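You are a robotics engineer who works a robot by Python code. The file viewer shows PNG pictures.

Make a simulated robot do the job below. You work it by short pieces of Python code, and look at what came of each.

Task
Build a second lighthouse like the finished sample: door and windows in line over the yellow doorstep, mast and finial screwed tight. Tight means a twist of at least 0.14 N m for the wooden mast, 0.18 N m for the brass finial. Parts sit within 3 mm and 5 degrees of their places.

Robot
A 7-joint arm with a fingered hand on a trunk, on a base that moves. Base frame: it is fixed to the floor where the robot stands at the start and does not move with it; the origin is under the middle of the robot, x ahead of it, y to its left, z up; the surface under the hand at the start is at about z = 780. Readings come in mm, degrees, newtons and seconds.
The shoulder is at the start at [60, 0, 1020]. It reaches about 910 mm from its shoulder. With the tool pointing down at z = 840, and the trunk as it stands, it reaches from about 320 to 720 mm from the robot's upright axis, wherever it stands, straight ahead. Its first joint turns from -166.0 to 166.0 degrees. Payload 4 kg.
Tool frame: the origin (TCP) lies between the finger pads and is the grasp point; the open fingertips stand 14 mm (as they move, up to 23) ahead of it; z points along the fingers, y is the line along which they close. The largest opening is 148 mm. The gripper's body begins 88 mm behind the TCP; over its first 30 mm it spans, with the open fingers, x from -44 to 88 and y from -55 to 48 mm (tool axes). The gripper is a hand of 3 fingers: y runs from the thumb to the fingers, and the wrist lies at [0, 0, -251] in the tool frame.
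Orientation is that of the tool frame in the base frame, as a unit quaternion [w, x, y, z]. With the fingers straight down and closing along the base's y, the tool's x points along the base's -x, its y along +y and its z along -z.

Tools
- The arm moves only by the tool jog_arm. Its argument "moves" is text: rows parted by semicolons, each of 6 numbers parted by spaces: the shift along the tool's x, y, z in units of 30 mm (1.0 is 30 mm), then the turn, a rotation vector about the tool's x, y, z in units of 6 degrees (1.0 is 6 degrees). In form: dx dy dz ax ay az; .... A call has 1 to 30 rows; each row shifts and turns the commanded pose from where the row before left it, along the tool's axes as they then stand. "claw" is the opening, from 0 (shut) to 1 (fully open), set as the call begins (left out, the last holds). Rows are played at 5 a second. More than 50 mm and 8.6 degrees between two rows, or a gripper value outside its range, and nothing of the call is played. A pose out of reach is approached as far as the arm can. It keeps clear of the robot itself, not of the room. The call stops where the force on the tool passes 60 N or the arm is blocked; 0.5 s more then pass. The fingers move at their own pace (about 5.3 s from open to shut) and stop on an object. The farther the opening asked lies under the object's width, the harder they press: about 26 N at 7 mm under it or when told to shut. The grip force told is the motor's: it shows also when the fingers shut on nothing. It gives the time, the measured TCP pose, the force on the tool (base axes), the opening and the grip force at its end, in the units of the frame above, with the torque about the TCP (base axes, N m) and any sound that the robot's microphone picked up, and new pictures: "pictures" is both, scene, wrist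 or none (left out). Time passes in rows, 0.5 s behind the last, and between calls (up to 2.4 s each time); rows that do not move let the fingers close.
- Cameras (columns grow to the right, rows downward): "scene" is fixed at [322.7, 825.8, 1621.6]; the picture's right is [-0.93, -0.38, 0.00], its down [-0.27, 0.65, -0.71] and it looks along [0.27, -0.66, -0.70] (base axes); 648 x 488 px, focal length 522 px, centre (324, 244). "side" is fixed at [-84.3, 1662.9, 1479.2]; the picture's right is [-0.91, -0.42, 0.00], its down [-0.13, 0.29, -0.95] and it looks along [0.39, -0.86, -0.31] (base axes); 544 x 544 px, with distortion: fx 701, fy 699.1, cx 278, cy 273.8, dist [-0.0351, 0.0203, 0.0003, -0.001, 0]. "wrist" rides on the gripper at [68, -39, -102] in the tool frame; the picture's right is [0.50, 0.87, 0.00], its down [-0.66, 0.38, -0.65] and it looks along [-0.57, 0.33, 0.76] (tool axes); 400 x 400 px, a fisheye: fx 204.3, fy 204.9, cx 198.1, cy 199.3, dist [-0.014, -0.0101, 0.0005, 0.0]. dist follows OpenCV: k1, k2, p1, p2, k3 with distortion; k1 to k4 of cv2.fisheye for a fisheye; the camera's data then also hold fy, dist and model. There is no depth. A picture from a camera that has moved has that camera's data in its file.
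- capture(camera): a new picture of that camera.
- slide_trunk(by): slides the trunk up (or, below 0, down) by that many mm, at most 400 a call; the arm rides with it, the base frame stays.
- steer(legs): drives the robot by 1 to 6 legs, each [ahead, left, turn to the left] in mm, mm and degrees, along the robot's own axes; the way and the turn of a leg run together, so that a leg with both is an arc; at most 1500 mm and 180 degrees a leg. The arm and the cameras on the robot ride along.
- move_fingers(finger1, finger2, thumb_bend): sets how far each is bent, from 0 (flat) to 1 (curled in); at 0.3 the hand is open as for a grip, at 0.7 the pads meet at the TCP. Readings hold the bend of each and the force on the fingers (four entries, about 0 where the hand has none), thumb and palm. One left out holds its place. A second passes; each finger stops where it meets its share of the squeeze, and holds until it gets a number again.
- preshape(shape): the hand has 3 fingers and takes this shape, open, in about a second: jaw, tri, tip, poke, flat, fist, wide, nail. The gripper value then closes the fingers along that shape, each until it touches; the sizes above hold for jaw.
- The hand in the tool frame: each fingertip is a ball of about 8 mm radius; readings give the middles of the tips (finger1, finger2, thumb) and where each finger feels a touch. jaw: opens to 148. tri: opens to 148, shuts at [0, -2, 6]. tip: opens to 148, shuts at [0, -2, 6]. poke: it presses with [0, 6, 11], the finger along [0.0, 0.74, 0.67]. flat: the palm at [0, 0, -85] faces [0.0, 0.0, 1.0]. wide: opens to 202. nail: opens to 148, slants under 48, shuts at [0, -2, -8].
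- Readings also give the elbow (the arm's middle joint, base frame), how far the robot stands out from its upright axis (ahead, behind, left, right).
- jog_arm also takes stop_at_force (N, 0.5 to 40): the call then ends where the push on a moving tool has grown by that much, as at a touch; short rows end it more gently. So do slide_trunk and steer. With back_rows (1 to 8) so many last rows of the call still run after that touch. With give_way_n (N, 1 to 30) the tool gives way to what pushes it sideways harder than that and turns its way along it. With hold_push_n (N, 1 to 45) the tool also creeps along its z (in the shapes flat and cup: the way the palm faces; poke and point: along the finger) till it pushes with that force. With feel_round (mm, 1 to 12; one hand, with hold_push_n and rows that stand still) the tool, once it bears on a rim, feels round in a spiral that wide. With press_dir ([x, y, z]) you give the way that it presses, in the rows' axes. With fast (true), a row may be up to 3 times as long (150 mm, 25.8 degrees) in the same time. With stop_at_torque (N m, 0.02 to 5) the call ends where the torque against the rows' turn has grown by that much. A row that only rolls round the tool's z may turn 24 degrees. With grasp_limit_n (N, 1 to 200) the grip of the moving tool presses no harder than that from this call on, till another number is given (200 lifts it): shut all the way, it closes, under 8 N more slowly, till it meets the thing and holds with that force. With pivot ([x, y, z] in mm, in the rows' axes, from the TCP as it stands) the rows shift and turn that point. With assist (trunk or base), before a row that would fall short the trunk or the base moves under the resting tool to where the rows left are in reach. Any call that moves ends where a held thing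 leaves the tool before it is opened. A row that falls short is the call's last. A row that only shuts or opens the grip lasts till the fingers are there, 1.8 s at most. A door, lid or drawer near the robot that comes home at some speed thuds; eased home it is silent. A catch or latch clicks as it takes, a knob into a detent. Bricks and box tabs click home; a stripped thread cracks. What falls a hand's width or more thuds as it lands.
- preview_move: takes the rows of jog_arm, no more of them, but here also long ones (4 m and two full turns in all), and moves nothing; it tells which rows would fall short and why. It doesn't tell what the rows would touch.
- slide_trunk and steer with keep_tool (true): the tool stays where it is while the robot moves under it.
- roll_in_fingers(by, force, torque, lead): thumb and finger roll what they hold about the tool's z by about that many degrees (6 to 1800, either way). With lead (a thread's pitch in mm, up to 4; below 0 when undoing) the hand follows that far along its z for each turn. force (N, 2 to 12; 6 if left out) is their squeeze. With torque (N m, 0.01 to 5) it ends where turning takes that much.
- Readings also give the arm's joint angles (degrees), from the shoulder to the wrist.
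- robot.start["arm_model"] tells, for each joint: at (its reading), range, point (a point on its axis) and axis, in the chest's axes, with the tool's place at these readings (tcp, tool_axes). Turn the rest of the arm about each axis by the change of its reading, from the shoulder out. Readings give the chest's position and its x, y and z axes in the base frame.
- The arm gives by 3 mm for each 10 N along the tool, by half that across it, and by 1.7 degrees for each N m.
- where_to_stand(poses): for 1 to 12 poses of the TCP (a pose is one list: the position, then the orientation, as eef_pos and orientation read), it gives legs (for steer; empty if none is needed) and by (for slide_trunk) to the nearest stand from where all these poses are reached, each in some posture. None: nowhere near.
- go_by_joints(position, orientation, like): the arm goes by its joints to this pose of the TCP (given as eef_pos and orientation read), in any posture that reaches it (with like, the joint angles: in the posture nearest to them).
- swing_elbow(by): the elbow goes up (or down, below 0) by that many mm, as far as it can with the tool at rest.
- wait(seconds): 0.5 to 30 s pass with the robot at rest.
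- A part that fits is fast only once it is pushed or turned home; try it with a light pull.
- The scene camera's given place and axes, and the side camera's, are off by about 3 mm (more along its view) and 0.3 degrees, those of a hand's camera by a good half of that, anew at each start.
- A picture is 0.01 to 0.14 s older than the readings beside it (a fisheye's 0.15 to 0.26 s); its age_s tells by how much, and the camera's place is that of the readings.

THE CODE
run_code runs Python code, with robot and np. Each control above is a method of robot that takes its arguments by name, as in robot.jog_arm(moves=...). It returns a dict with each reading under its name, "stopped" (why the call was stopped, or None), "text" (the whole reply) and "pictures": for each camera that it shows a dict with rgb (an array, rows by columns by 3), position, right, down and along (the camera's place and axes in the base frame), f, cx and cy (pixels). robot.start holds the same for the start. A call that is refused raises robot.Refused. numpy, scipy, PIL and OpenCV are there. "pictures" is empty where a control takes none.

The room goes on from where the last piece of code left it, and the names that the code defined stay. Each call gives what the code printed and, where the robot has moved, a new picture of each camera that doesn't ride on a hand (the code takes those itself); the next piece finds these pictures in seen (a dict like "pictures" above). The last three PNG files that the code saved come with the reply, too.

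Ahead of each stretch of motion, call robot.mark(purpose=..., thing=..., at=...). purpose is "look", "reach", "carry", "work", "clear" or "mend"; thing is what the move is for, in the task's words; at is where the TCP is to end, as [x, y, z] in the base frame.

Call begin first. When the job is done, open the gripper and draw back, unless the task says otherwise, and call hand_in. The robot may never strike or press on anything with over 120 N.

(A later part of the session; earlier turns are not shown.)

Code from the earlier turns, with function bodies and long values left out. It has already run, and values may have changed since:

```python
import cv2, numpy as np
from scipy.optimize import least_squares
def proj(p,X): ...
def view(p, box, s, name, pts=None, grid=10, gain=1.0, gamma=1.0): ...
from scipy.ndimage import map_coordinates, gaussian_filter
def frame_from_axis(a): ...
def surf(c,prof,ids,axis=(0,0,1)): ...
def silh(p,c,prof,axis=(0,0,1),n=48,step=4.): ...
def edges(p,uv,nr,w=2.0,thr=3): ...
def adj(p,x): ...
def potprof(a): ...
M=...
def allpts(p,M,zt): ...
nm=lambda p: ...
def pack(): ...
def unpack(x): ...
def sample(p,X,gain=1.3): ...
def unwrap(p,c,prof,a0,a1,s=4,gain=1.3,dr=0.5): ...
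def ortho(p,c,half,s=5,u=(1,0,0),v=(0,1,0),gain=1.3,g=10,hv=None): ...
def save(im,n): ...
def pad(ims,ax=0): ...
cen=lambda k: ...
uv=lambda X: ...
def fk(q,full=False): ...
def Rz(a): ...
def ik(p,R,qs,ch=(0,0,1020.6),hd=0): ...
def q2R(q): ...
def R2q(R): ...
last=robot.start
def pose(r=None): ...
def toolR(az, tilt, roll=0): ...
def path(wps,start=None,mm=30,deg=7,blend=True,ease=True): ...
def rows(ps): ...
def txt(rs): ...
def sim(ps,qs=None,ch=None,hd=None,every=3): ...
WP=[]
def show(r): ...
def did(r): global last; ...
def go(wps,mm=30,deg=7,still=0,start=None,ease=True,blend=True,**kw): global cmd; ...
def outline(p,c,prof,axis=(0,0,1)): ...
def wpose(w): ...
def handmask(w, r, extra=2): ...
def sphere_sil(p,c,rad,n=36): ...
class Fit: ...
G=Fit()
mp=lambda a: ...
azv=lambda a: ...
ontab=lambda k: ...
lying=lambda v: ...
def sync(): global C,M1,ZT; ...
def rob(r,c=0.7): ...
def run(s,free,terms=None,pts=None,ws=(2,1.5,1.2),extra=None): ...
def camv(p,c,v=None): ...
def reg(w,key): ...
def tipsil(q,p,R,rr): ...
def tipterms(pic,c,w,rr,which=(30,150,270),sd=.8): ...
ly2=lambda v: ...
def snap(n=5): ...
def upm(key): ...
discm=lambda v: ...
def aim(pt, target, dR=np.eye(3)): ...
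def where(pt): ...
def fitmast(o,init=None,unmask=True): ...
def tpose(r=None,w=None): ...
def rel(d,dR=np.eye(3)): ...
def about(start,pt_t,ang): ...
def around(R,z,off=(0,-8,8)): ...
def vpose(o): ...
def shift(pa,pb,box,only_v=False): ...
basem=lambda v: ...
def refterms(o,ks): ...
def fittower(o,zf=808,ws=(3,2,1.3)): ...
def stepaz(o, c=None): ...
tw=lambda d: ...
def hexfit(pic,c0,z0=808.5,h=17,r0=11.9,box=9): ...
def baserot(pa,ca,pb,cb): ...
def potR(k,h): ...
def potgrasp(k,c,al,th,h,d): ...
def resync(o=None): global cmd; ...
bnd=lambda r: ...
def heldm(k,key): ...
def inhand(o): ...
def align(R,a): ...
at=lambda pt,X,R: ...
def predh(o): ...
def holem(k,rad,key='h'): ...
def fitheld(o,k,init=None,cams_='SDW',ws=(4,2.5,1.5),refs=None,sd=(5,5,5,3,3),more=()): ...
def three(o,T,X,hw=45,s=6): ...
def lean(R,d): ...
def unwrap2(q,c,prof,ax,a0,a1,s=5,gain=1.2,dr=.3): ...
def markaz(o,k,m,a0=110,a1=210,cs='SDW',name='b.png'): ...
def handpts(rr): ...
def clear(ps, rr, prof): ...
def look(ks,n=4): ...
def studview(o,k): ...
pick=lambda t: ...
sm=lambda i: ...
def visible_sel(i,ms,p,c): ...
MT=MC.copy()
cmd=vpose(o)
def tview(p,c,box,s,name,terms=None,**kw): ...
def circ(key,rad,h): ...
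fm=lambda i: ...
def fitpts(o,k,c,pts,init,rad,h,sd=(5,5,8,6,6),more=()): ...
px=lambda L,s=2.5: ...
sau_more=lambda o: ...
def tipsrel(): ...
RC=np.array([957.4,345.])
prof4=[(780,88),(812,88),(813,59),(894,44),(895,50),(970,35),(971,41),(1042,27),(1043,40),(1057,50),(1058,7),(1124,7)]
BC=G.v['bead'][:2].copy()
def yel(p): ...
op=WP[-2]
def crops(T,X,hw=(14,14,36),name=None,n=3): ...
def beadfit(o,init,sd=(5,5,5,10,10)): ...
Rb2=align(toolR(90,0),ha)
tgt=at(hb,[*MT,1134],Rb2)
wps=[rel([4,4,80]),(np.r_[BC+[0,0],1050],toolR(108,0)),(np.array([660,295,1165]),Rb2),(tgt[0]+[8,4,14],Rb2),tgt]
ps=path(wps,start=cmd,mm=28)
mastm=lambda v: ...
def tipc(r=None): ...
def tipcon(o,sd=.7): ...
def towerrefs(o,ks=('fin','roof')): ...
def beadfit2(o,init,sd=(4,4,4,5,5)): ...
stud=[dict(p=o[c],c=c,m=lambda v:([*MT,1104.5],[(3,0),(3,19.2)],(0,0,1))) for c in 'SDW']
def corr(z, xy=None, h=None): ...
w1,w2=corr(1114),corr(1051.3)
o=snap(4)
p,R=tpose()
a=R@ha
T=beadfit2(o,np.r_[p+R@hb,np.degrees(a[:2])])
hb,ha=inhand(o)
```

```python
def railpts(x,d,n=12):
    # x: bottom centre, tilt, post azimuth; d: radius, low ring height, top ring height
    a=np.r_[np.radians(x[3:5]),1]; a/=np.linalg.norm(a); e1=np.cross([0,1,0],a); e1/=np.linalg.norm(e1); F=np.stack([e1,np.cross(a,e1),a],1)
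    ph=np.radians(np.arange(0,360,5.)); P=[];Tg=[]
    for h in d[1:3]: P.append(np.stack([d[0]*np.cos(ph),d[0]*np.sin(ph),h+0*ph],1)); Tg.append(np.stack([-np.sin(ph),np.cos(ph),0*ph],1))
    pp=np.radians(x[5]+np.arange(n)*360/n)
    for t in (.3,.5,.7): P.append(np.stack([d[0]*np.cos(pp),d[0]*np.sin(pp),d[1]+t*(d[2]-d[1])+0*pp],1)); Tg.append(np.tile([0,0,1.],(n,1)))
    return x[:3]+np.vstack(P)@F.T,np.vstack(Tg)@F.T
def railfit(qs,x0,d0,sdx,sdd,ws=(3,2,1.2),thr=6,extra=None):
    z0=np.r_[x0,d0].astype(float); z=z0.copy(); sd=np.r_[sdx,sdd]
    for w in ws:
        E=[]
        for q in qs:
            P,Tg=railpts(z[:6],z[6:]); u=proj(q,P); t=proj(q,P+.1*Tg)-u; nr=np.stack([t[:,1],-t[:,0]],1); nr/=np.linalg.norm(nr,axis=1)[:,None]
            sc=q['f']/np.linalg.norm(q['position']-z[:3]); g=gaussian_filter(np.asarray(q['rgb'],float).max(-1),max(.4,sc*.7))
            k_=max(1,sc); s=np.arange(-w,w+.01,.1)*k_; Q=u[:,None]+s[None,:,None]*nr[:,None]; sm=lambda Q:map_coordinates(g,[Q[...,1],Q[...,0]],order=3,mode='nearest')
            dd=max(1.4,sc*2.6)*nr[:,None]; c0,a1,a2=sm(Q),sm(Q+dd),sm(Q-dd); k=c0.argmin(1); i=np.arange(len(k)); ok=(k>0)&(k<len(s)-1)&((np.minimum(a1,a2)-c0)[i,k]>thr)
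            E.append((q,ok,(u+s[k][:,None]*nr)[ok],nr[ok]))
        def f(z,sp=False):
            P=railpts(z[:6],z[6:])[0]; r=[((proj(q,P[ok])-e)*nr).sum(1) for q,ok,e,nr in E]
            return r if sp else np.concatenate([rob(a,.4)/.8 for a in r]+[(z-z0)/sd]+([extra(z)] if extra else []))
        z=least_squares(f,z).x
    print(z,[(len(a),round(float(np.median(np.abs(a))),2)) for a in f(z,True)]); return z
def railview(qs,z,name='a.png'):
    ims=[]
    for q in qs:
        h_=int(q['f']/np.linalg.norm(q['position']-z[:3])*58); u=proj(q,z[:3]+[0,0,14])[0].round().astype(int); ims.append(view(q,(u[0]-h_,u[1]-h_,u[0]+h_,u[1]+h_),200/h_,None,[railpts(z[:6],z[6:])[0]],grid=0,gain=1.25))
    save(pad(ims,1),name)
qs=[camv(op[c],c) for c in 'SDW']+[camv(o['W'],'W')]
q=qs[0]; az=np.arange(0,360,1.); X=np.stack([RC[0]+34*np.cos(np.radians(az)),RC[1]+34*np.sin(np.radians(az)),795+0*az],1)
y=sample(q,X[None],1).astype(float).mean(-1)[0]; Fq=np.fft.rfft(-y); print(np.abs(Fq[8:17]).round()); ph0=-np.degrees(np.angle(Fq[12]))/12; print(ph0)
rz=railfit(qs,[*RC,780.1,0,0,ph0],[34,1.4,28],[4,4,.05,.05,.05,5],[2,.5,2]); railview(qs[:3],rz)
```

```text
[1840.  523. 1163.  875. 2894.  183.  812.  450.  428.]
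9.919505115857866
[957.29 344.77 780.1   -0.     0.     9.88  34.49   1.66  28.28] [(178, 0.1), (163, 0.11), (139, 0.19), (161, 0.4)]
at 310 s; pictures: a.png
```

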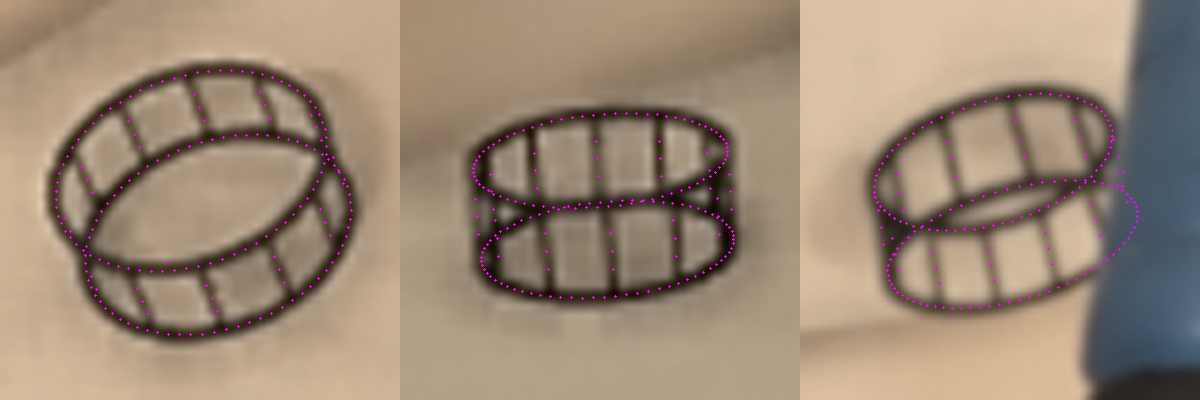

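```python
SC=np.array([636.7,-313.4])
qs=[camv(o['S'],'S'),camv(WP[12]['D'],'D'),camv(WP[12]['S'],'S')]
best=[railfit(qs,[*SC,1056,0,0,p0],rz[6:],[4,4,4,.1,.1,8],[.05,.05,.05],ws=(2,1.5,1)) for p0 in (0,10,20)]
railview(qs,best[1],'b.png')
q=qs[0]; az=np.arange(90,200,.25)
for zc,rad in ((1024,33.5),(950,41)):
    X=np.stack([SC[0]+rad*np.cos(np.radians(az))+0*np.arange(-6,7)[:,None],SC[1]+rad*np.sin(np.radians(az))+0*np.arange(-6,7)[:,None],zc+np.arange(-6,7)[:,None]+0*az],-1)
    im=sample(q,X,1).astype(float); y=((im[...,1]-im[...,2]) if zc>1000 else (im[...,0]-im[...,2])).mean(0); y-=np.median(y); y[az>185]=0; i=np.flatnonzero(y>y.max()*.5); print(zc,az[i[0]],az[i[-1]],(az[i[0]]+az[i[-1]])/2)
RC=rz[:2].copy(); Rr=toolR(99.9,0)
p1=(np.array([cmd[0][0],cmd[0][1],1150.]),toolR(90,0))
wps=[(np.array([720,290,1150]),toolR(95,0)),(np.r_[RC-[15,4],950],Rr),(np.r_[RC,848],Rr)]
ps=path(wps,start=p1,mm=30); sim(ps,every=6); print(clear(ps,56,prof4))
robot.mark(purpose='clear',thing='yellow lamp bead',at=p1[0].round(1).tolist())
r=did(robot.jog_arm(moves='0 0 0 0 0 0',claw=0.29))
r=go([p1],mm=18,claw=0.5)
robot.mark(purpose='reach',thing='wire railing',at=[*RC.round(1),810])
r=go(wps,mm=30,claw=0.62)
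o=snap(4); ONT=['fin','roof']
z=railfit([camv(o['W'],'W')],rz[:6],rz[6:],[4,4,4,.3,.3,2],[.05,.05,.05]); print('seen-true',z[:3]-rz[:3],z[5]-rz[5],'pose-cmd',vpose(o)[0]-(z[:3]-rz[:3])-cmd[0],tpose()[0]-cmd[0])
view(camv(o['W'],'W'),(0,0,400,400),2.5,'a.png',[railpts(z[:6],z[6:])[0]],grid=0,gain=1.2);
```

```text
[ 637.32 -315.48 1057.43    0.     -0.      1.14   34.48    1.66   28.28] [(19, 0.39), (72, 0.22), (85, 0.23)]
[ 637.29 -315.46 1057.44    0.     -0.     10.2    34.48    1.66   28.28] [(19, 0.52), (74, 0.19), (93, 0.26)]
[ 637.35 -315.53 1057.43    0.     -0.     10.34   34.48    1.66   28.28] [(19, 0.52), (74, 0.19), (94, 0.28)]
1024 107.0 119.75 113.375
950 125.5 139.75 132.625
0 [ 583.  253. 1150.] [  4.   2. -52. 111.   2.  68. -55.] 0.0 elbow [ 404.  511. 1488.]
6 [ 741.  295. 1148.] [  1.  20. -43.  93.  14.  73. -51.] 0.0 elbow [ 510.  517. 1459.]
12 [ 883.  327. 1051.] [  3.  44. -35.  72.  25.  71. -46.] 0.0 elbow [ 623.  509. 1374.]
18 [954. 344. 892.] [  6.  67. -29.  56.  30.  64. -42.] 0.0 elbow [ 688.  492. 1257.]
20 [957. 345. 848.] [  7.  72. -28.  54.  31.  61. -42.] 0.0 elbow [ 695.  488. 1228.]
[42, 31, 13, 15, 37, 63, 88, 105, 119, 134, 149, 166, 185, 204, 221, 238, 252, 244, 237, 230, 227]
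stop: None | t 311.5 pos [583.6, 255.2, 1070.4] q [-0.004, 0.705, 0.709, 0.011] F [0.2, 0.3, 0.2] T [-0.04, 0.01, 0.0] open 42.2 grip 0.0
  bend [0.59, 0.58, 0.58] ff [0.0, 0.0, 0.1, 0.0, 0.0, 0.0] tips [[25.4, 13.8, 6.0], [-25.9, 15.3, 6.2], [0.4, -29.4, 6.1]] J [7.0, 11.0, -52.7, 119.1, 11.9, 55.5, -65.4] chest [309.6, 540.4, 1152.3]
   {'mean force': [-0.45, 0.26, 0.79], "joints allow a turn about the tool's z of": [290.0, -110.0]}
stop: None | t 313.1 pos [583.9, 254.7, 1150.7] q [-0.001, 0.708, 0.706, 0.001] F [0.0, 0.3, 0.3] T [-0.01, -0.01, 0.02] open 72.9 grip 0.0
  bend [0.5, 0.5, 0.5] ff [0.1, 0.1, 0.0, 0.0, 0.1, 0.1] tips [[39.3, 21.9, 7.0], [-38.0, 22.1, 6.5], [-0.3, -44.3, 5.5]] J [2.6, 2.1, -52.8, 110.4, 1.8, 68.5, -54.9] chest [309.6, 540.4, 1152.3]
   {"joints allow a turn about the tool's z of": [290.0, -110.0]}
  err [0.9 1.3 0.7] [ 0.16 -0.   -0.16]
stop: None | t 317.6 pos [956.7, 342.9, 847.2] q [0.0, 0.645, 0.764, -0.002] F [0.2, 0.2, 0.2] T [0.02, 0.0, 0.0] open 91.2 grip 0.1
  bend [0.45, 0.45, 0.45] ff [0.1, 0.0, 0.0, 0.0, 0.1, 0.1] tips [[46.4, 26.8, 6.7], [-45.9, 27.8, 6.3], [-0.6, -53.7, 6.0]] J [7.4, 71.9, -28.5, 53.0, 30.8, 61.4, -41.7] chest [309.7, 540.4, 1152.4]
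   {"joints allow a turn about the tool's z of": [220.0, -150.0]}
  err [-0.6 -1.9 -0.8] [-0.18  0.15 -0.24]
[957.07 345.23 779.08  -0.1    0.07   9.73  34.49   1.66  28.28] [(147, 0.2)]
seen-true [-0.22  0.45 -1.03] -0.14952953535774505 pose-cmd [ 0.33 -2.27  0.35] [-0.11 -1.59 -0.49]
at 318 s; pictures: scene, side, b.png, a.png
```

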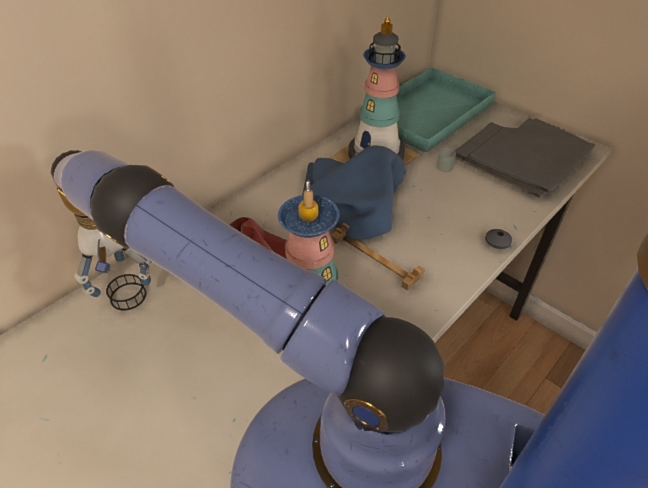

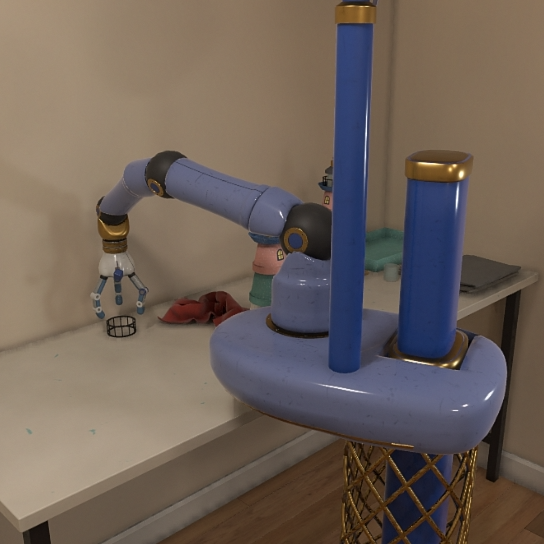

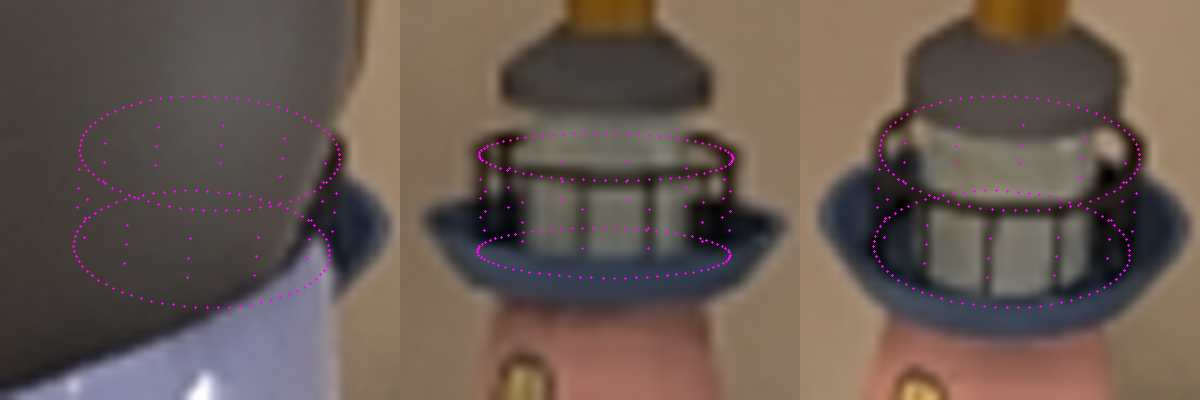

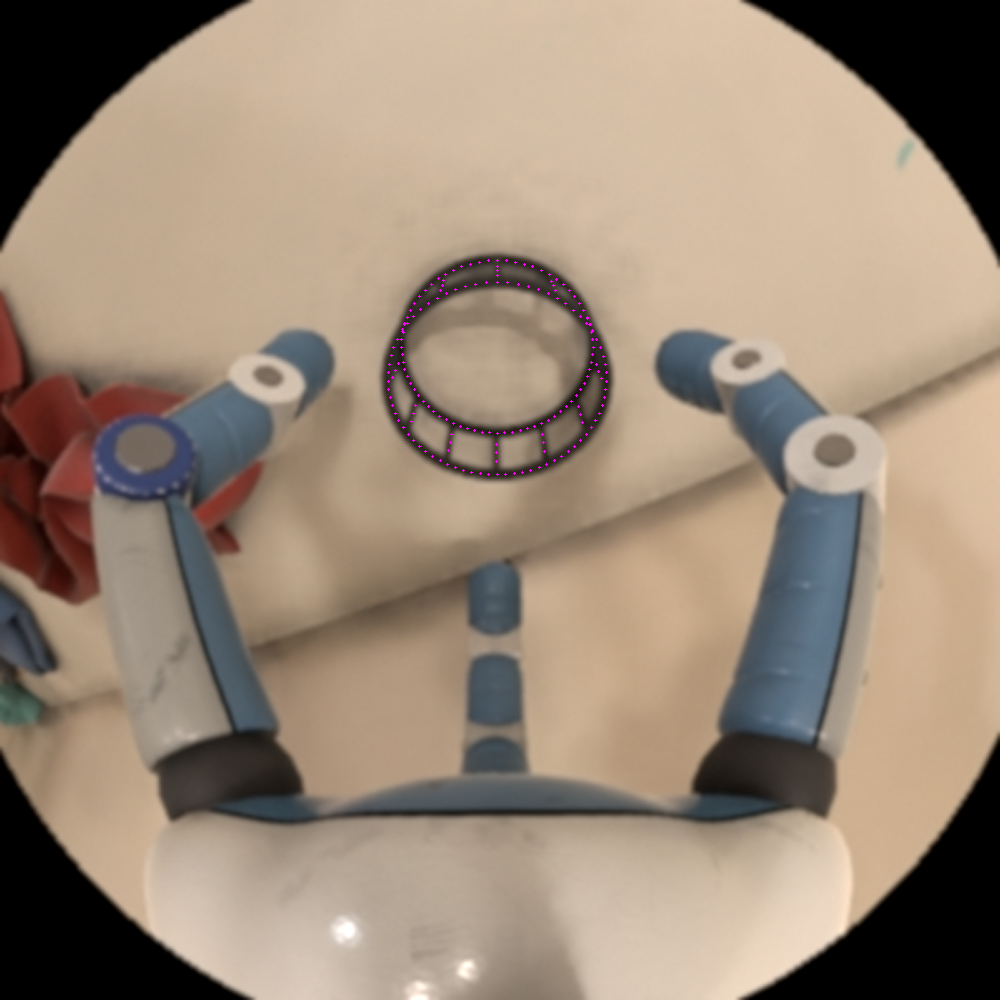

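```python
q=camv(WP[12]['S'],'S'); az=np.arange(90,200,.25); SC=np.array([637.3,-315.4])
for zc,rad in ((1024,33.5),(950,41)):
    X=np.stack([SC[0]+rad*np.cos(np.radians(az))+0*np.arange(-6,7)[:,None],SC[1]+rad*np.sin(np.radians(az))+0*np.arange(-6,7)[:,None],zc+np.arange(-6,7)[:,None]+0*az],-1)
    im=sample(q,X,1).astype(float); y=((im[...,1]-im[...,2]) if zc>1000 else (im[...,0]-im[...,2])).mean(0); y-=np.median(y); y[az>175]=0; i=np.flatnonzero(y>y.max()*.5); print(zc,az[i[0]],az[i[-1]],(az[i[0]]+az[i[-1]])/2)
r=go([rel([-0.3,2.2,-12]),rel([-0.3,2.2,-38])],mm=13)
r=did(robot.jog_arm(moves='0 0 0 0 0 0;0 0 0 0 0 0',claw=0,grasp_limit_n=6))
o=snap(4)
z=railfit([camv(o[c],c) for c in 'SDW'],rz[:6],rz[6:],[4,4,4,4,4,4],[.05,.05,.05]); railview([camv(o[c],c) for c in 'SDW'],z)
```

```text
1024 90.0 104.25 97.125
950 90.0 92.0 91.0
stop: None | t 318.6 pos [957.2, 345.7, 810.8] q [0.0, 0.645, 0.764, -0.002] F [-0.2, -0.3, 0.5] T [-0.02, -0.01, 0.04] open 91.2 grip 0.0
  bend [0.45, 0.45, 0.45] ff [0.1, 0.1, 0.0, 0.1, 0.1, 0.0] tips [[46.4, 26.8, 6.7], [-45.9, 27.8, 6.3], [-0.6, -53.7, 6.0]] J [7.2, 76.2, -29.1, 51.3, 33.1, 59.2, -42.0] chest [309.9, 540.4, 1151.9]
   {"joints allow a turn about the tool's z of": [220.0, -150.0]}
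  err [ 0.2 -1.3  0.8] [-0.18  0.15 -0.24]
stop: None | t 320.4 pos [957.0, 345.4, 811.0] q [0.0, 0.645, 0.764, -0.002] F [-0.5, 0.4, 0.0] T [0.0, 0.03, 0.0] open 67.2 grip 6.4
  bend [0.52, 0.51, 0.52] ff [5.1, 5.7, 0.0, 0.0, 5.4, 0.0] tips [[35.7, 20.7, 6.4], [-36.6, 22.0, 6.0], [0.4, -41.2, 6.0]] J [7.2, 76.1, -29.1, 51.4, 33.1, 59.1, -42.0] chest [309.8, 540.4, 1151.9]
   {'mean force': [0.0, -0.06, -0.09], 'touch': [[30.9, 18.1, 5.9], [-32.3, 19.4, 5.9], [-1.8, -36.3, 4.5]], "joints allow a turn about the tool's z of": [220.0, -150.0]}
[957.68 346.35 780.71   0.45  -0.39  10.21  34.47   1.66  28.28] [(145, 0.3), (150, 0.11), (143, 0.17)]
at 320 s; pictures: scene, side, a.png
```

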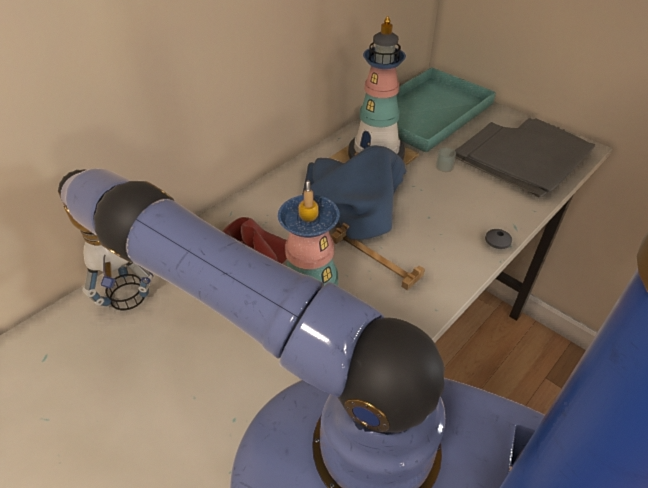

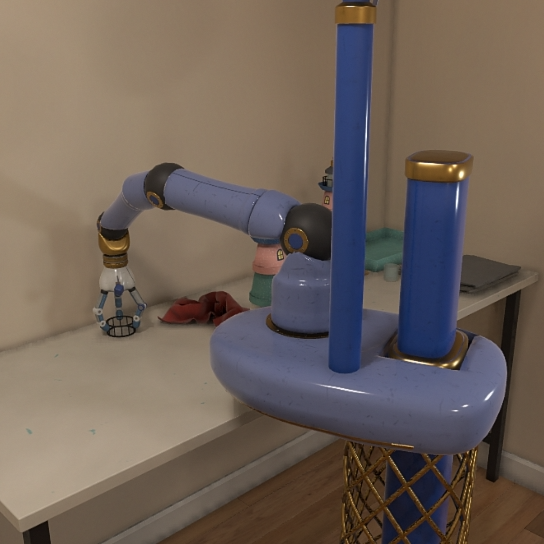

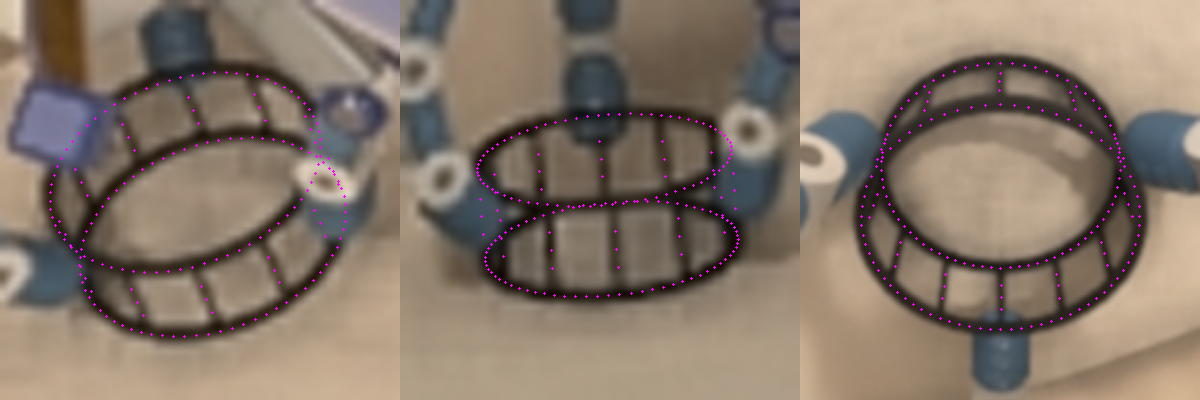

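```python
ims=[]
for c in 'SD':
    q=camv(WP[12][c],c); az=np.arange(80,190,.2); zz=np.arange(1052,985,-.25)[:,None]; pr=np.array(M['pink'][1](G.v['pink'][2:]),float); rad=np.interp(zz-981.5,pr[:,1],pr[:,0])
    X=np.stack([SC[0]+rad*np.cos(np.radians(az)),SC[1]+rad*np.sin(np.radians(az)),zz+0*az],-1); im=np.ascontiguousarray(sample(q,X,1.5))
    for a_ in range(90,190,10): x=int((a_-80)*5); cv2.line(im,(x,0),(x,14),(255,255,0),1); cv2.putText(im,str(a_),(x-12,26),0,.4,(255,255,0),1); cv2.circle(im,(x,120),1,(0,0,255),-1)
    ims.append(im)
save(pad(ims,1),'a.png')
```

```text
at 320 s; pictures: a.png
```

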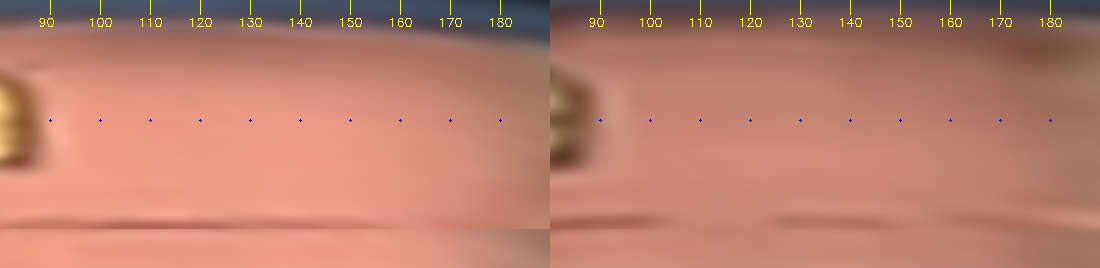

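```python
G.v['h']=z[:5].copy(); hb,ha=inhand(o); Rr2=Rz(-.6)@align(cmd[1],ha)
robot.mark(purpose='carry',thing='wire railing into the saucer',at=at(hb,[*MT,1047.3],Rr2)[0].round(1).tolist())
wps=[rel([-4,-1,70]),(np.array([860,320,1060]),Rr2),(np.array([690,280,1176]),Rr2),at(hb,[MT[0]+6,MT[1]+1.5,1142],Rr2),at(hb,[*MT,1100],Rr2),at(hb,[*MT,1064],Rr2)]
ps=path(wps,start=cmd,mm=26); print(len(ps)); print(np.array([[np.linalg.norm((p+R@hb)[:2]-MT),(p+R@hb)[2]] for p,R in ps[-14:]]).round().tolist())
r=go(wps,mm=26)
o=snap(4); T=towerrefs(o); G.run([o['W']['key']],T[1:2]+T[3:],[],ws=(3,2,1.3)); print(G.v[o['W']['key']],G.rms)
p,R=vpose(o)
z=railfit([camv(o[c],c) for c in 'SDW'],np.r_[p+R@hb,0,0,9.6],rz[6:],[3,3,3,3,3,3],[.05,.05,.05]); railview([camv(o[c],c) for c in 'SDW'],z,'b.png')
tview(o['W'],'W',(0,0,400,400),2.5,'a.png',T);
```

```text
in hand: base [ 0.24  1.07 29.99] axis [-0.01 -0.   -1.  ] axis at palm [ -1.05   0.89 -85.  ]
28
[[234.0, 1083.0], [214.0, 1099.0], [193.0, 1115.0], [171.0, 1129.0], [147.0, 1139.0], [122.0, 1145.0], [96.0, 1146.0], [70.0, 1146.0], [44.0, 1145.0], [18.0, 1144.0], [2.0, 1129.0], [0.0, 1103.0], [0.0, 1077.0], [0.0, 1064.0]]
stop: None | t 326.2 pos [584.5, 253.0, 1096.3] q [0.004, 0.649, 0.761, -0.005] F [-0.4, 1.0, -0.3] T [0.02, -0.04, 0.0] open 67.0 grip 6.2
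  bend [0.52, 0.51, 0.52] ff [4.8, 5.7, 0.0, 0.0, 5.6, 0.1] tips [[35.7, 20.7, 6.4], [-37.1, 20.8, 6.8], [0.4, -41.2, 6.0]] J [6.7, 6.6, -50.2, 117.3, 5.3, 58.2, -67.6] chest [309.6, 539.1, 1151.4]
   {'touch': [[30.7, 17.6, 5.6], [-31.8, 17.6, 5.5], [0.2, -36.0, 5.2]], "joints allow a turn about the tool's z of": [300.0, -100.0]}
  err [ 1.4 -0.4  2.3] [-0.08  0.04 -0.22]
[ 0.35  1.28  0.04  0.13  0.04 -0.07] [('W', 32, 0.35), ('W', 30, 0.42), ('W', 39, 0.39)]
[ 584.65  252.64 1065.68    0.75    0.78    9.27   34.5     1.64   28.29] [(103, 0.29), (100, 0.19), (114, 0.39)]
at 326 s; pictures: scene, side, b.png, a.png
```

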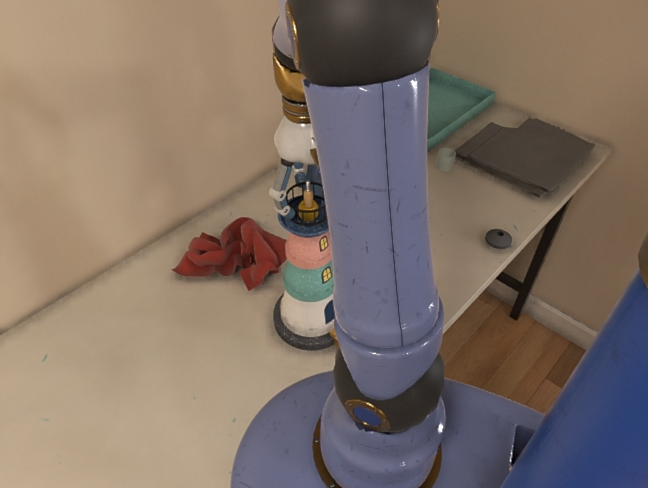

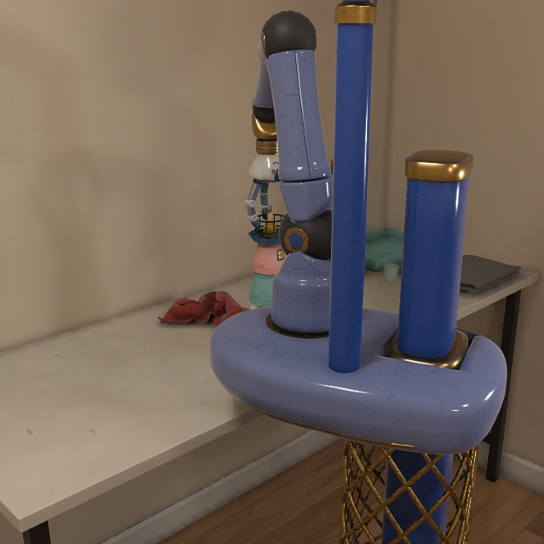

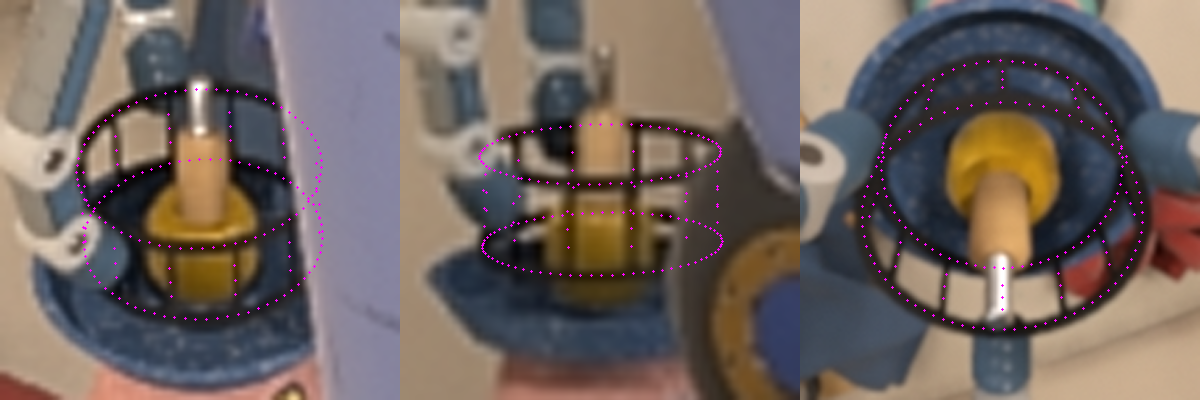

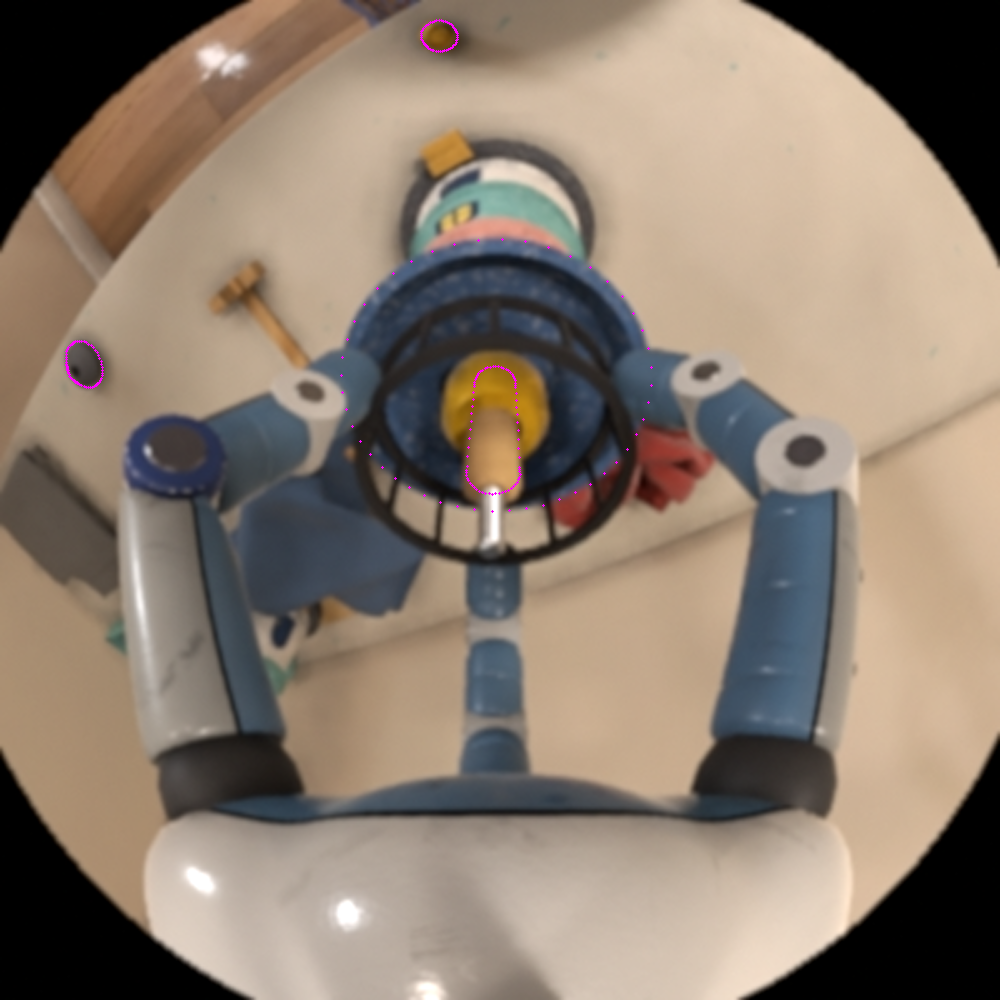

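```python
w=corr(1046.0,xy=[584.25,253.5],h=np.r_[z[:3],z[3:5]*.7])
r=go([(w[0]+[0,0,9],w[1]),w],mm=3.5,ease=False,blend=False,stop_at_force=2.5)
def railsnap():
    global o,z,T
    o=snap(4); T=towerrefs(o); G.run([o['W']['key']],T[1:2]+T[3:],[],ws=(3,2,1.3)); print(G.v[o['W']['key']],G.rms)
    z=railfit([camv(o[c],c) for c in 'SDW'],np.r_[MT,1047.3,0,0,9.6],rz[6:],[3,3,3,3,3,3],[.05,.05,.05]); railview([camv(o[c],c) for c in 'SDW'],z,'b.png')
    tview(o['W'],'W',(0,0,400,400),2.5,'a.png',T)
railsnap()
```

```text
stop: stopped in row 6: the force on the tool changed by as much as was asked; the commanded pose now lies on the row's line, as far along as the tool got | t 328.2 pos [583.4, 254.8, 1077.2] q [0.004, 0.648, 0.761, 0.001] F [0.8, 0.6, 0.2] T [0.0, -0.01, 0.02] open 67.6 grip 6.1
  bend [0.52, 0.51, 0.52] ff [5.1, 5.7, 0.0, 0.0, 5.8, 0.1] tips [[36.2, 19.6, 6.0], [-37.1, 20.8, 6.8], [0.4, -41.2, 6.0]] J [8.3, 8.5, -49.7, 119.2, 8.2, 55.3, -70.6] chest [309.8, 539.1, 1151.4]
   {'touch': [[31.4, 18.4, 5.5], [-31.5, 18.0, 5.8], [-0.2, -36.2, 5.1]], "joints allow a turn about the tool's z of": [300.0, -100.0], 'stopped in row 6': "the force on the tool changed by as much as was asked; the commanded pose now lies on the row's line, as far along as the tool got"}
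[ 0.05  0.49  0.1   0.05  0.02 -0.13] [('W', 22, 0.34), ('W', 32, 0.48), ('W', 37, 0.34)]
[ 583.32  253.84 1047.64    0.33   -0.09    9.59   34.48    1.66   28.28] [(57, 0.31), (67, 0.18), (82, 0.43)]
at 328 s; pictures: scene, side, b.png, a.png
```

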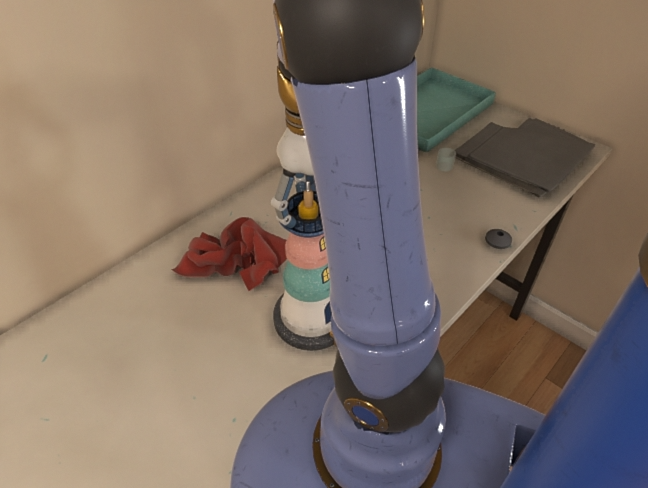

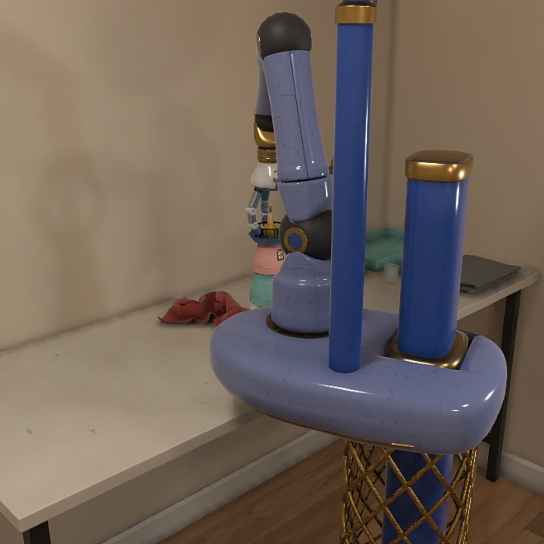

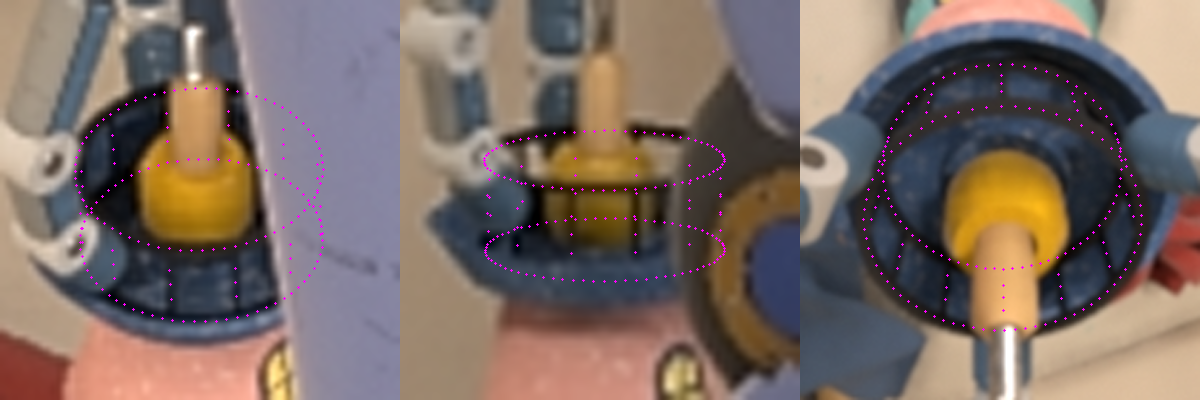

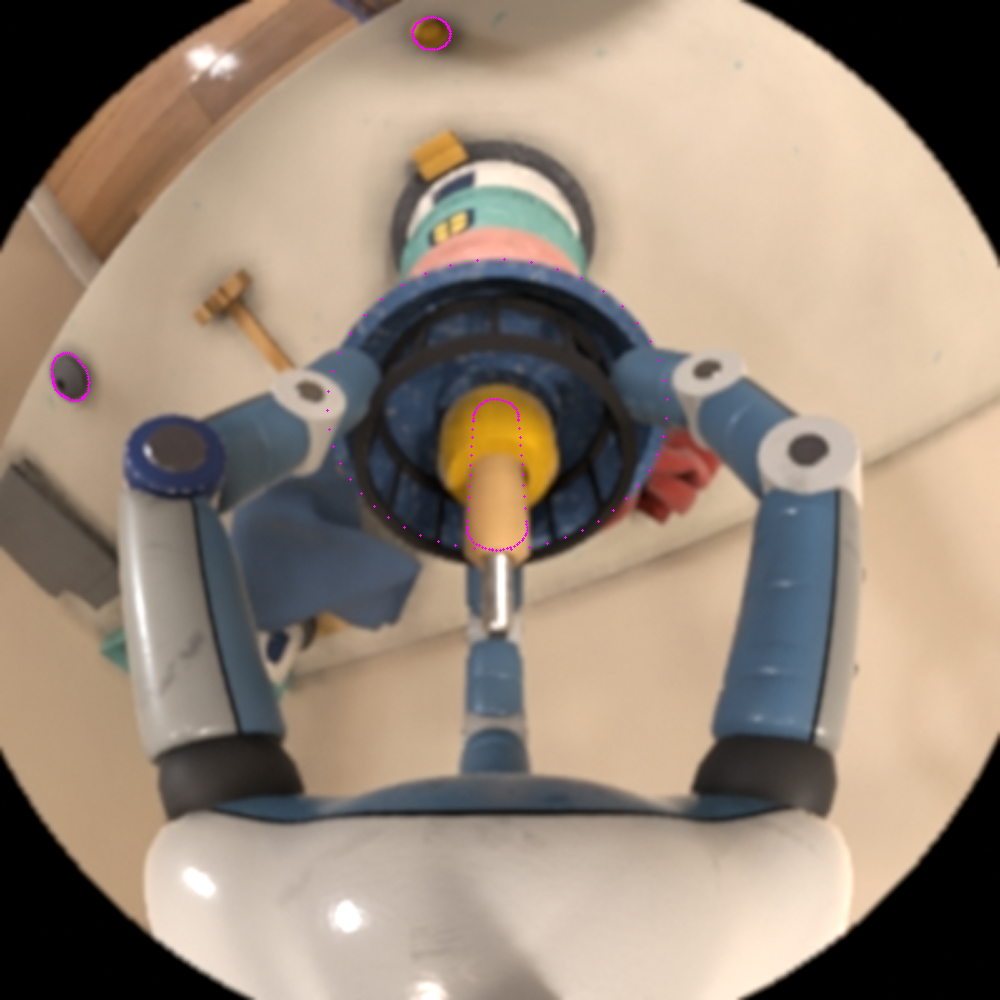

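```python
print(G.v['glass'],G.v['roof'],G.v['fin'])
print(M['glass'][1](G.v['glass'][2:]),M['roof'][1](G.v['roof'][2:]),M['fin'][1](G.v['fin'][2:]))
prof5=[(780,88),(812,88),(813,59),(894,44),(895,50),(970,35),(971,41),(1042,27),(1043,40),(1057,50),(1058,36),(1077.5,36),(1078,7),(1124,7)]
for B in ([80,180],[70,150]):
    ch=np.r_[B[0]+3,B[1],1151.5]; d=ch-np.array(last['chest position']); st=(np.array([584,254,1150.])+d,toolR(100,0)); print('B',B)
    wps=[(np.array([440,-320,950.]),toolR(90,0)),(np.array([453.5,-342,826.]),toolR(90,0)),(np.array([440,-300,1000.]),toolR(90,0)),(np.array([520,100,1180.]),toolR(90,0)),(np.r_[MT,1175],toolR(90,0)),(np.r_[MT,1095],toolR(90,0)),(np.r_[MT,1150],toolR(90,0)),(np.array([300,-80,950.]),toolR(90,0)),(np.array([276.8,-105.5,795.]),toolR(90,0)),(np.array([350,0,1100.]),toolR(90,0)),(np.r_[MT,1150],toolR(90,0)),(np.array([447,353,1100.]),toolR(90,0)),(np.array([447,353,795.]),toolR(90,0))]
    qs_=np.array(last['joint angles'],float)
    for w in wps:
        for p,R in path([w],start=st,mm=40): qs_,e=ik(p,R,qs_,ch,0.8)
        st=w; print(w[0],qs_.round(),round(e,1),(fk(qs_,1)[2][3]+ch).round())
```

```text
[ 453.53 -342.07   22.56   43.69] [ 276.8  -105.5    29.49   10.15   13.07   25.12] [447.   353.21  12.43  14.85]
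[(np.float64(22.564917884170534), 0), (np.float64(22.564917884170534), np.float64(43.69222786625553))] [(np.float64(29.485136963395377), np.float64(6.153392800704145)), (np.float64(29.485136963395377), np.float64(10.153392800704145)), (np.float64(13.073532684297351), np.float64(25.12030733050489))] [(np.float64(12.429053501986818), 0), (np.float64(12.429053501986818), np.float64(14.854170033581804))]
B [80, 180]
[ 440. -320.  950.] [ 41.  56. -36.  69.  33.  64. -78.] 0.0 [ 352.  -31. 1314.]
[ 453.5 -342.   826. ] [ 45.  73. -32.  58.  36.  58. -76.] 0.0 [ 361.  -69. 1223.]
[ 440. -300. 1000.] [ 38.  50. -38.  73.  30.  67. -76.] 0.0 [ 347.   -7. 1348.]
[ 520.  100. 1180.] [-22.   6. -38. 101.   4.  74. -16.] 0.0 [ 210.  183. 1483.]
[ 584.1  253.5 1175. ] [-32.  17. -30.  88.   9.  77.   2.] 0.0 [ 262.  234. 1464.]
[ 584.1  253.5 1095. ] [-32.  21. -29.  98.  11.  64.   0.] 0.0 [ 279.  243. 1455.]
[ 584.1  253.5 1150. ] [-32.  18. -30.  92.   9.  73.   2.] 0.0 [ 266.  236. 1462.]
[300. -80. 950.] [ 22.  19. -42. 137.  25.  31. -83.] 0.0 [ 259.  108. 1462.]
[ 276.8 -105.5  795. ] [  61.   45.   -5.  132.   45.    4. -109.] 0.0 [ 266.  -52. 1366.]
[ 350.    0. 1100.] [ 10. -11. -29. 131.  -6.  59. -34.] 0.0 [ 108.  168. 1488.]
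[ 584.1  253.5 1150. ] [-13.  16.  -5.  92.   1.  72.   8.] 0.0 [ 269.  205. 1465.]
[ 447.  353. 1100.] [-25.   3.   4. 118.  -0.  59.  30.] 0.0 [ 190.  205. 1486.]
[447. 353. 795.] [-28.  46.   1. 126.  -3.   8.  33.] 0.0 [ 378.  306. 1360.]
B [70, 150]
[ 440. -320.  950.] [ 37.  53. -36.  76.  32.  61. -77.] 0.0 [ 349.  -39. 1331.]
[ 453.5 -342.   826. ] [ 42.  69. -31.  66.  37.  54. -77.] 0.0 [ 364.  -80. 1243.]
[ 440. -300. 1000.] [ 33.  46. -38.  79.  30.  64. -75.] 0.0 [ 341.  -14. 1363.]
[ 520.  100. 1180.] [-26.   7. -37. 100.   4.  74. -12.] 0.0 [ 205.  160. 1482.]
[ 584.1  253.5 1175. ] [-35.  20. -30.  85.  10.  78.   5.] 0.0 [ 263.  217. 1457.]
[ 584.1  253.5 1095. ] [-34.  23. -29.  95.  12.  65.   3.] 0.0 [ 277.  227. 1448.]
[ 584.1  253.5 1150. ] [-35.  21. -30.  88.  11.  74.   4.] 0.0 [ 266.  220. 1455.]
[300. -80. 950.] [ 15.  16. -43. 141.  23.  29. -76.] 0.0 [ 242.   95. 1468.]
[ 276.8 -105.5  795. ] [  62.   44.    0.  137.   43.   -0. -104.] 0.0 [ 255.  -79. 1369.]
[ 350.    0. 1100.] [  8. -13. -24. 133.  -6.  59. -28.] 0.0 [  90.  141. 1487.]
[ 584.1  253.5 1150. ] [-14.  19.  -2.  88.   1.  73.  12.] 0.0 [ 272.  182. 1459.]
[ 447.  353. 1100.] [-27.   7.   5. 113.  -1.  60.  33.] 0.0 [ 199.  187. 1482.]
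[447. 353. 795.] [-31.  47.   1. 121.  -5.  12.  37.] 0.0 [ 366.  289. 1355.]
at 328 s; pictures: none, as the robot has not moved
```

```python
p1=(np.array([cmd[0][0],cmd[0][1],1160.]),toolR(98,0))
robot.mark(purpose='clear',thing='wire railing',at=p1[0].round(1).tolist())
r=did(robot.jog_arm(moves='0 0 0 0 0 0',claw=0.58))
r=go([p1],mm=20)
GC=G.v['glass'][:2].copy()
robot.mark(purpose='reach',thing='lantern glass',at=[*GC.round(1),826])
r=did(robot.steer(legs=[[-251.7,-350.5,0]])); print(r['robot x, y, heading'])
resync(); o=snap(4)
z=railfit([camv(o[c],c) for c in 'SD'],np.r_[MT,1047.3,0,0,9.6],rz[6:],[3,3,3,3,3,3],[.05,.05,.05]); railview([camv(o[c],c) for c in 'SD'],z,'b.png')
G.par('h',np.r_[MT,1052,0,0],[1,1,4,.5,.5]); T=[dict(p=yel(o[c]),c=c,m=heldm('bead','h'),nomask=1) for c in 'SD']; G.run(['h'],T,[],ws=(2,1.5)); print('bead',G.v['h'],G.rms)
view(o['W'],(0,0,400,400),2.5,'a.png',None,grid=0,gain=1.2);
```

```text
stop: None | t 329.4 pos [583.3, 254.8, 1077.1] q [0.004, 0.648, 0.761, 0.001] F [-0.3, 0.7, 0.5] T [-0.01, 0.07, -0.01] open 84.3 grip 0.2
  bend [0.47, 0.47, 0.47] ff [0.1, 0.1, 0.0, 0.0, 0.0, 0.1] tips [[43.6, 25.2, 6.1], [-43.8, 24.5, 6.4], [-0.2, -50.1, 5.5]] J [8.3, 8.5, -49.7, 119.2, 8.2, 55.2, -70.6] chest [309.8, 539.1, 1151.4]
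   {'mean force': [-0.04, -0.15, 0.19], "joints allow a turn about the tool's z of": [300.0, -100.0]}
stop: None | t 330.9 pos [583.3, 254.2, 1160.6] q [0.0, 0.655, 0.755, 0.003] F [-0.1, -0.4, -1.1] T [0.02, 0.02, 0.03] open 85.0 grip 0.1
  bend [0.47, 0.47, 0.47] ff [0.0, 0.0, 0.0, 0.1, 0.1, 0.0] tips [[43.6, 25.2, 6.1], [-43.3, 26.1, 6.5], [-0.2, -50.1, 5.5]] J [6.0, 1.1, -49.2, 109.2, 1.3, 70.0, -62.7] chest [309.8, 539.0, 1151.4]
   {"joints allow a turn about the tool's z of": [230.0, -110.0]}
  err [-0.1 -0.6  0.6] [ 0.26 -0.23  0.11]
stop: None | t 334.7 pos [343.2, -103.9, 1161.2] q [0.001, 0.654, 0.757, 0.003] F [0.2, -0.2, -0.5] T [0.01, -0.02, 0.0] open 85.0 grip 0.0
  bend [0.47, 0.47, 0.47] ff [0.1, 0.0, 0.0, 0.1, 0.1, 0.1] tips [[43.6, 25.2, 6.1], [-43.3, 26.1, 6.5], [-0.2, -50.1, 5.5]] J [5.9, 1.2, -49.1, 109.2, 1.4, 70.0, -62.7] chest [68.5, 180.5, 1151.6]
[72.2, 180.9, 0.9]
[ 583.52  253.11 1047.48   -0.32    0.09    9.94   34.49    1.66   28.28] [(139, 0.2), (117, 0.1)]
bead [ 584.46  253.36 1054.71    0.     -0.01] [('S', 34, 0.78), ('D', 23, 0.74)]
at 335 s; pictures: scene, side, b.png, a.png
```

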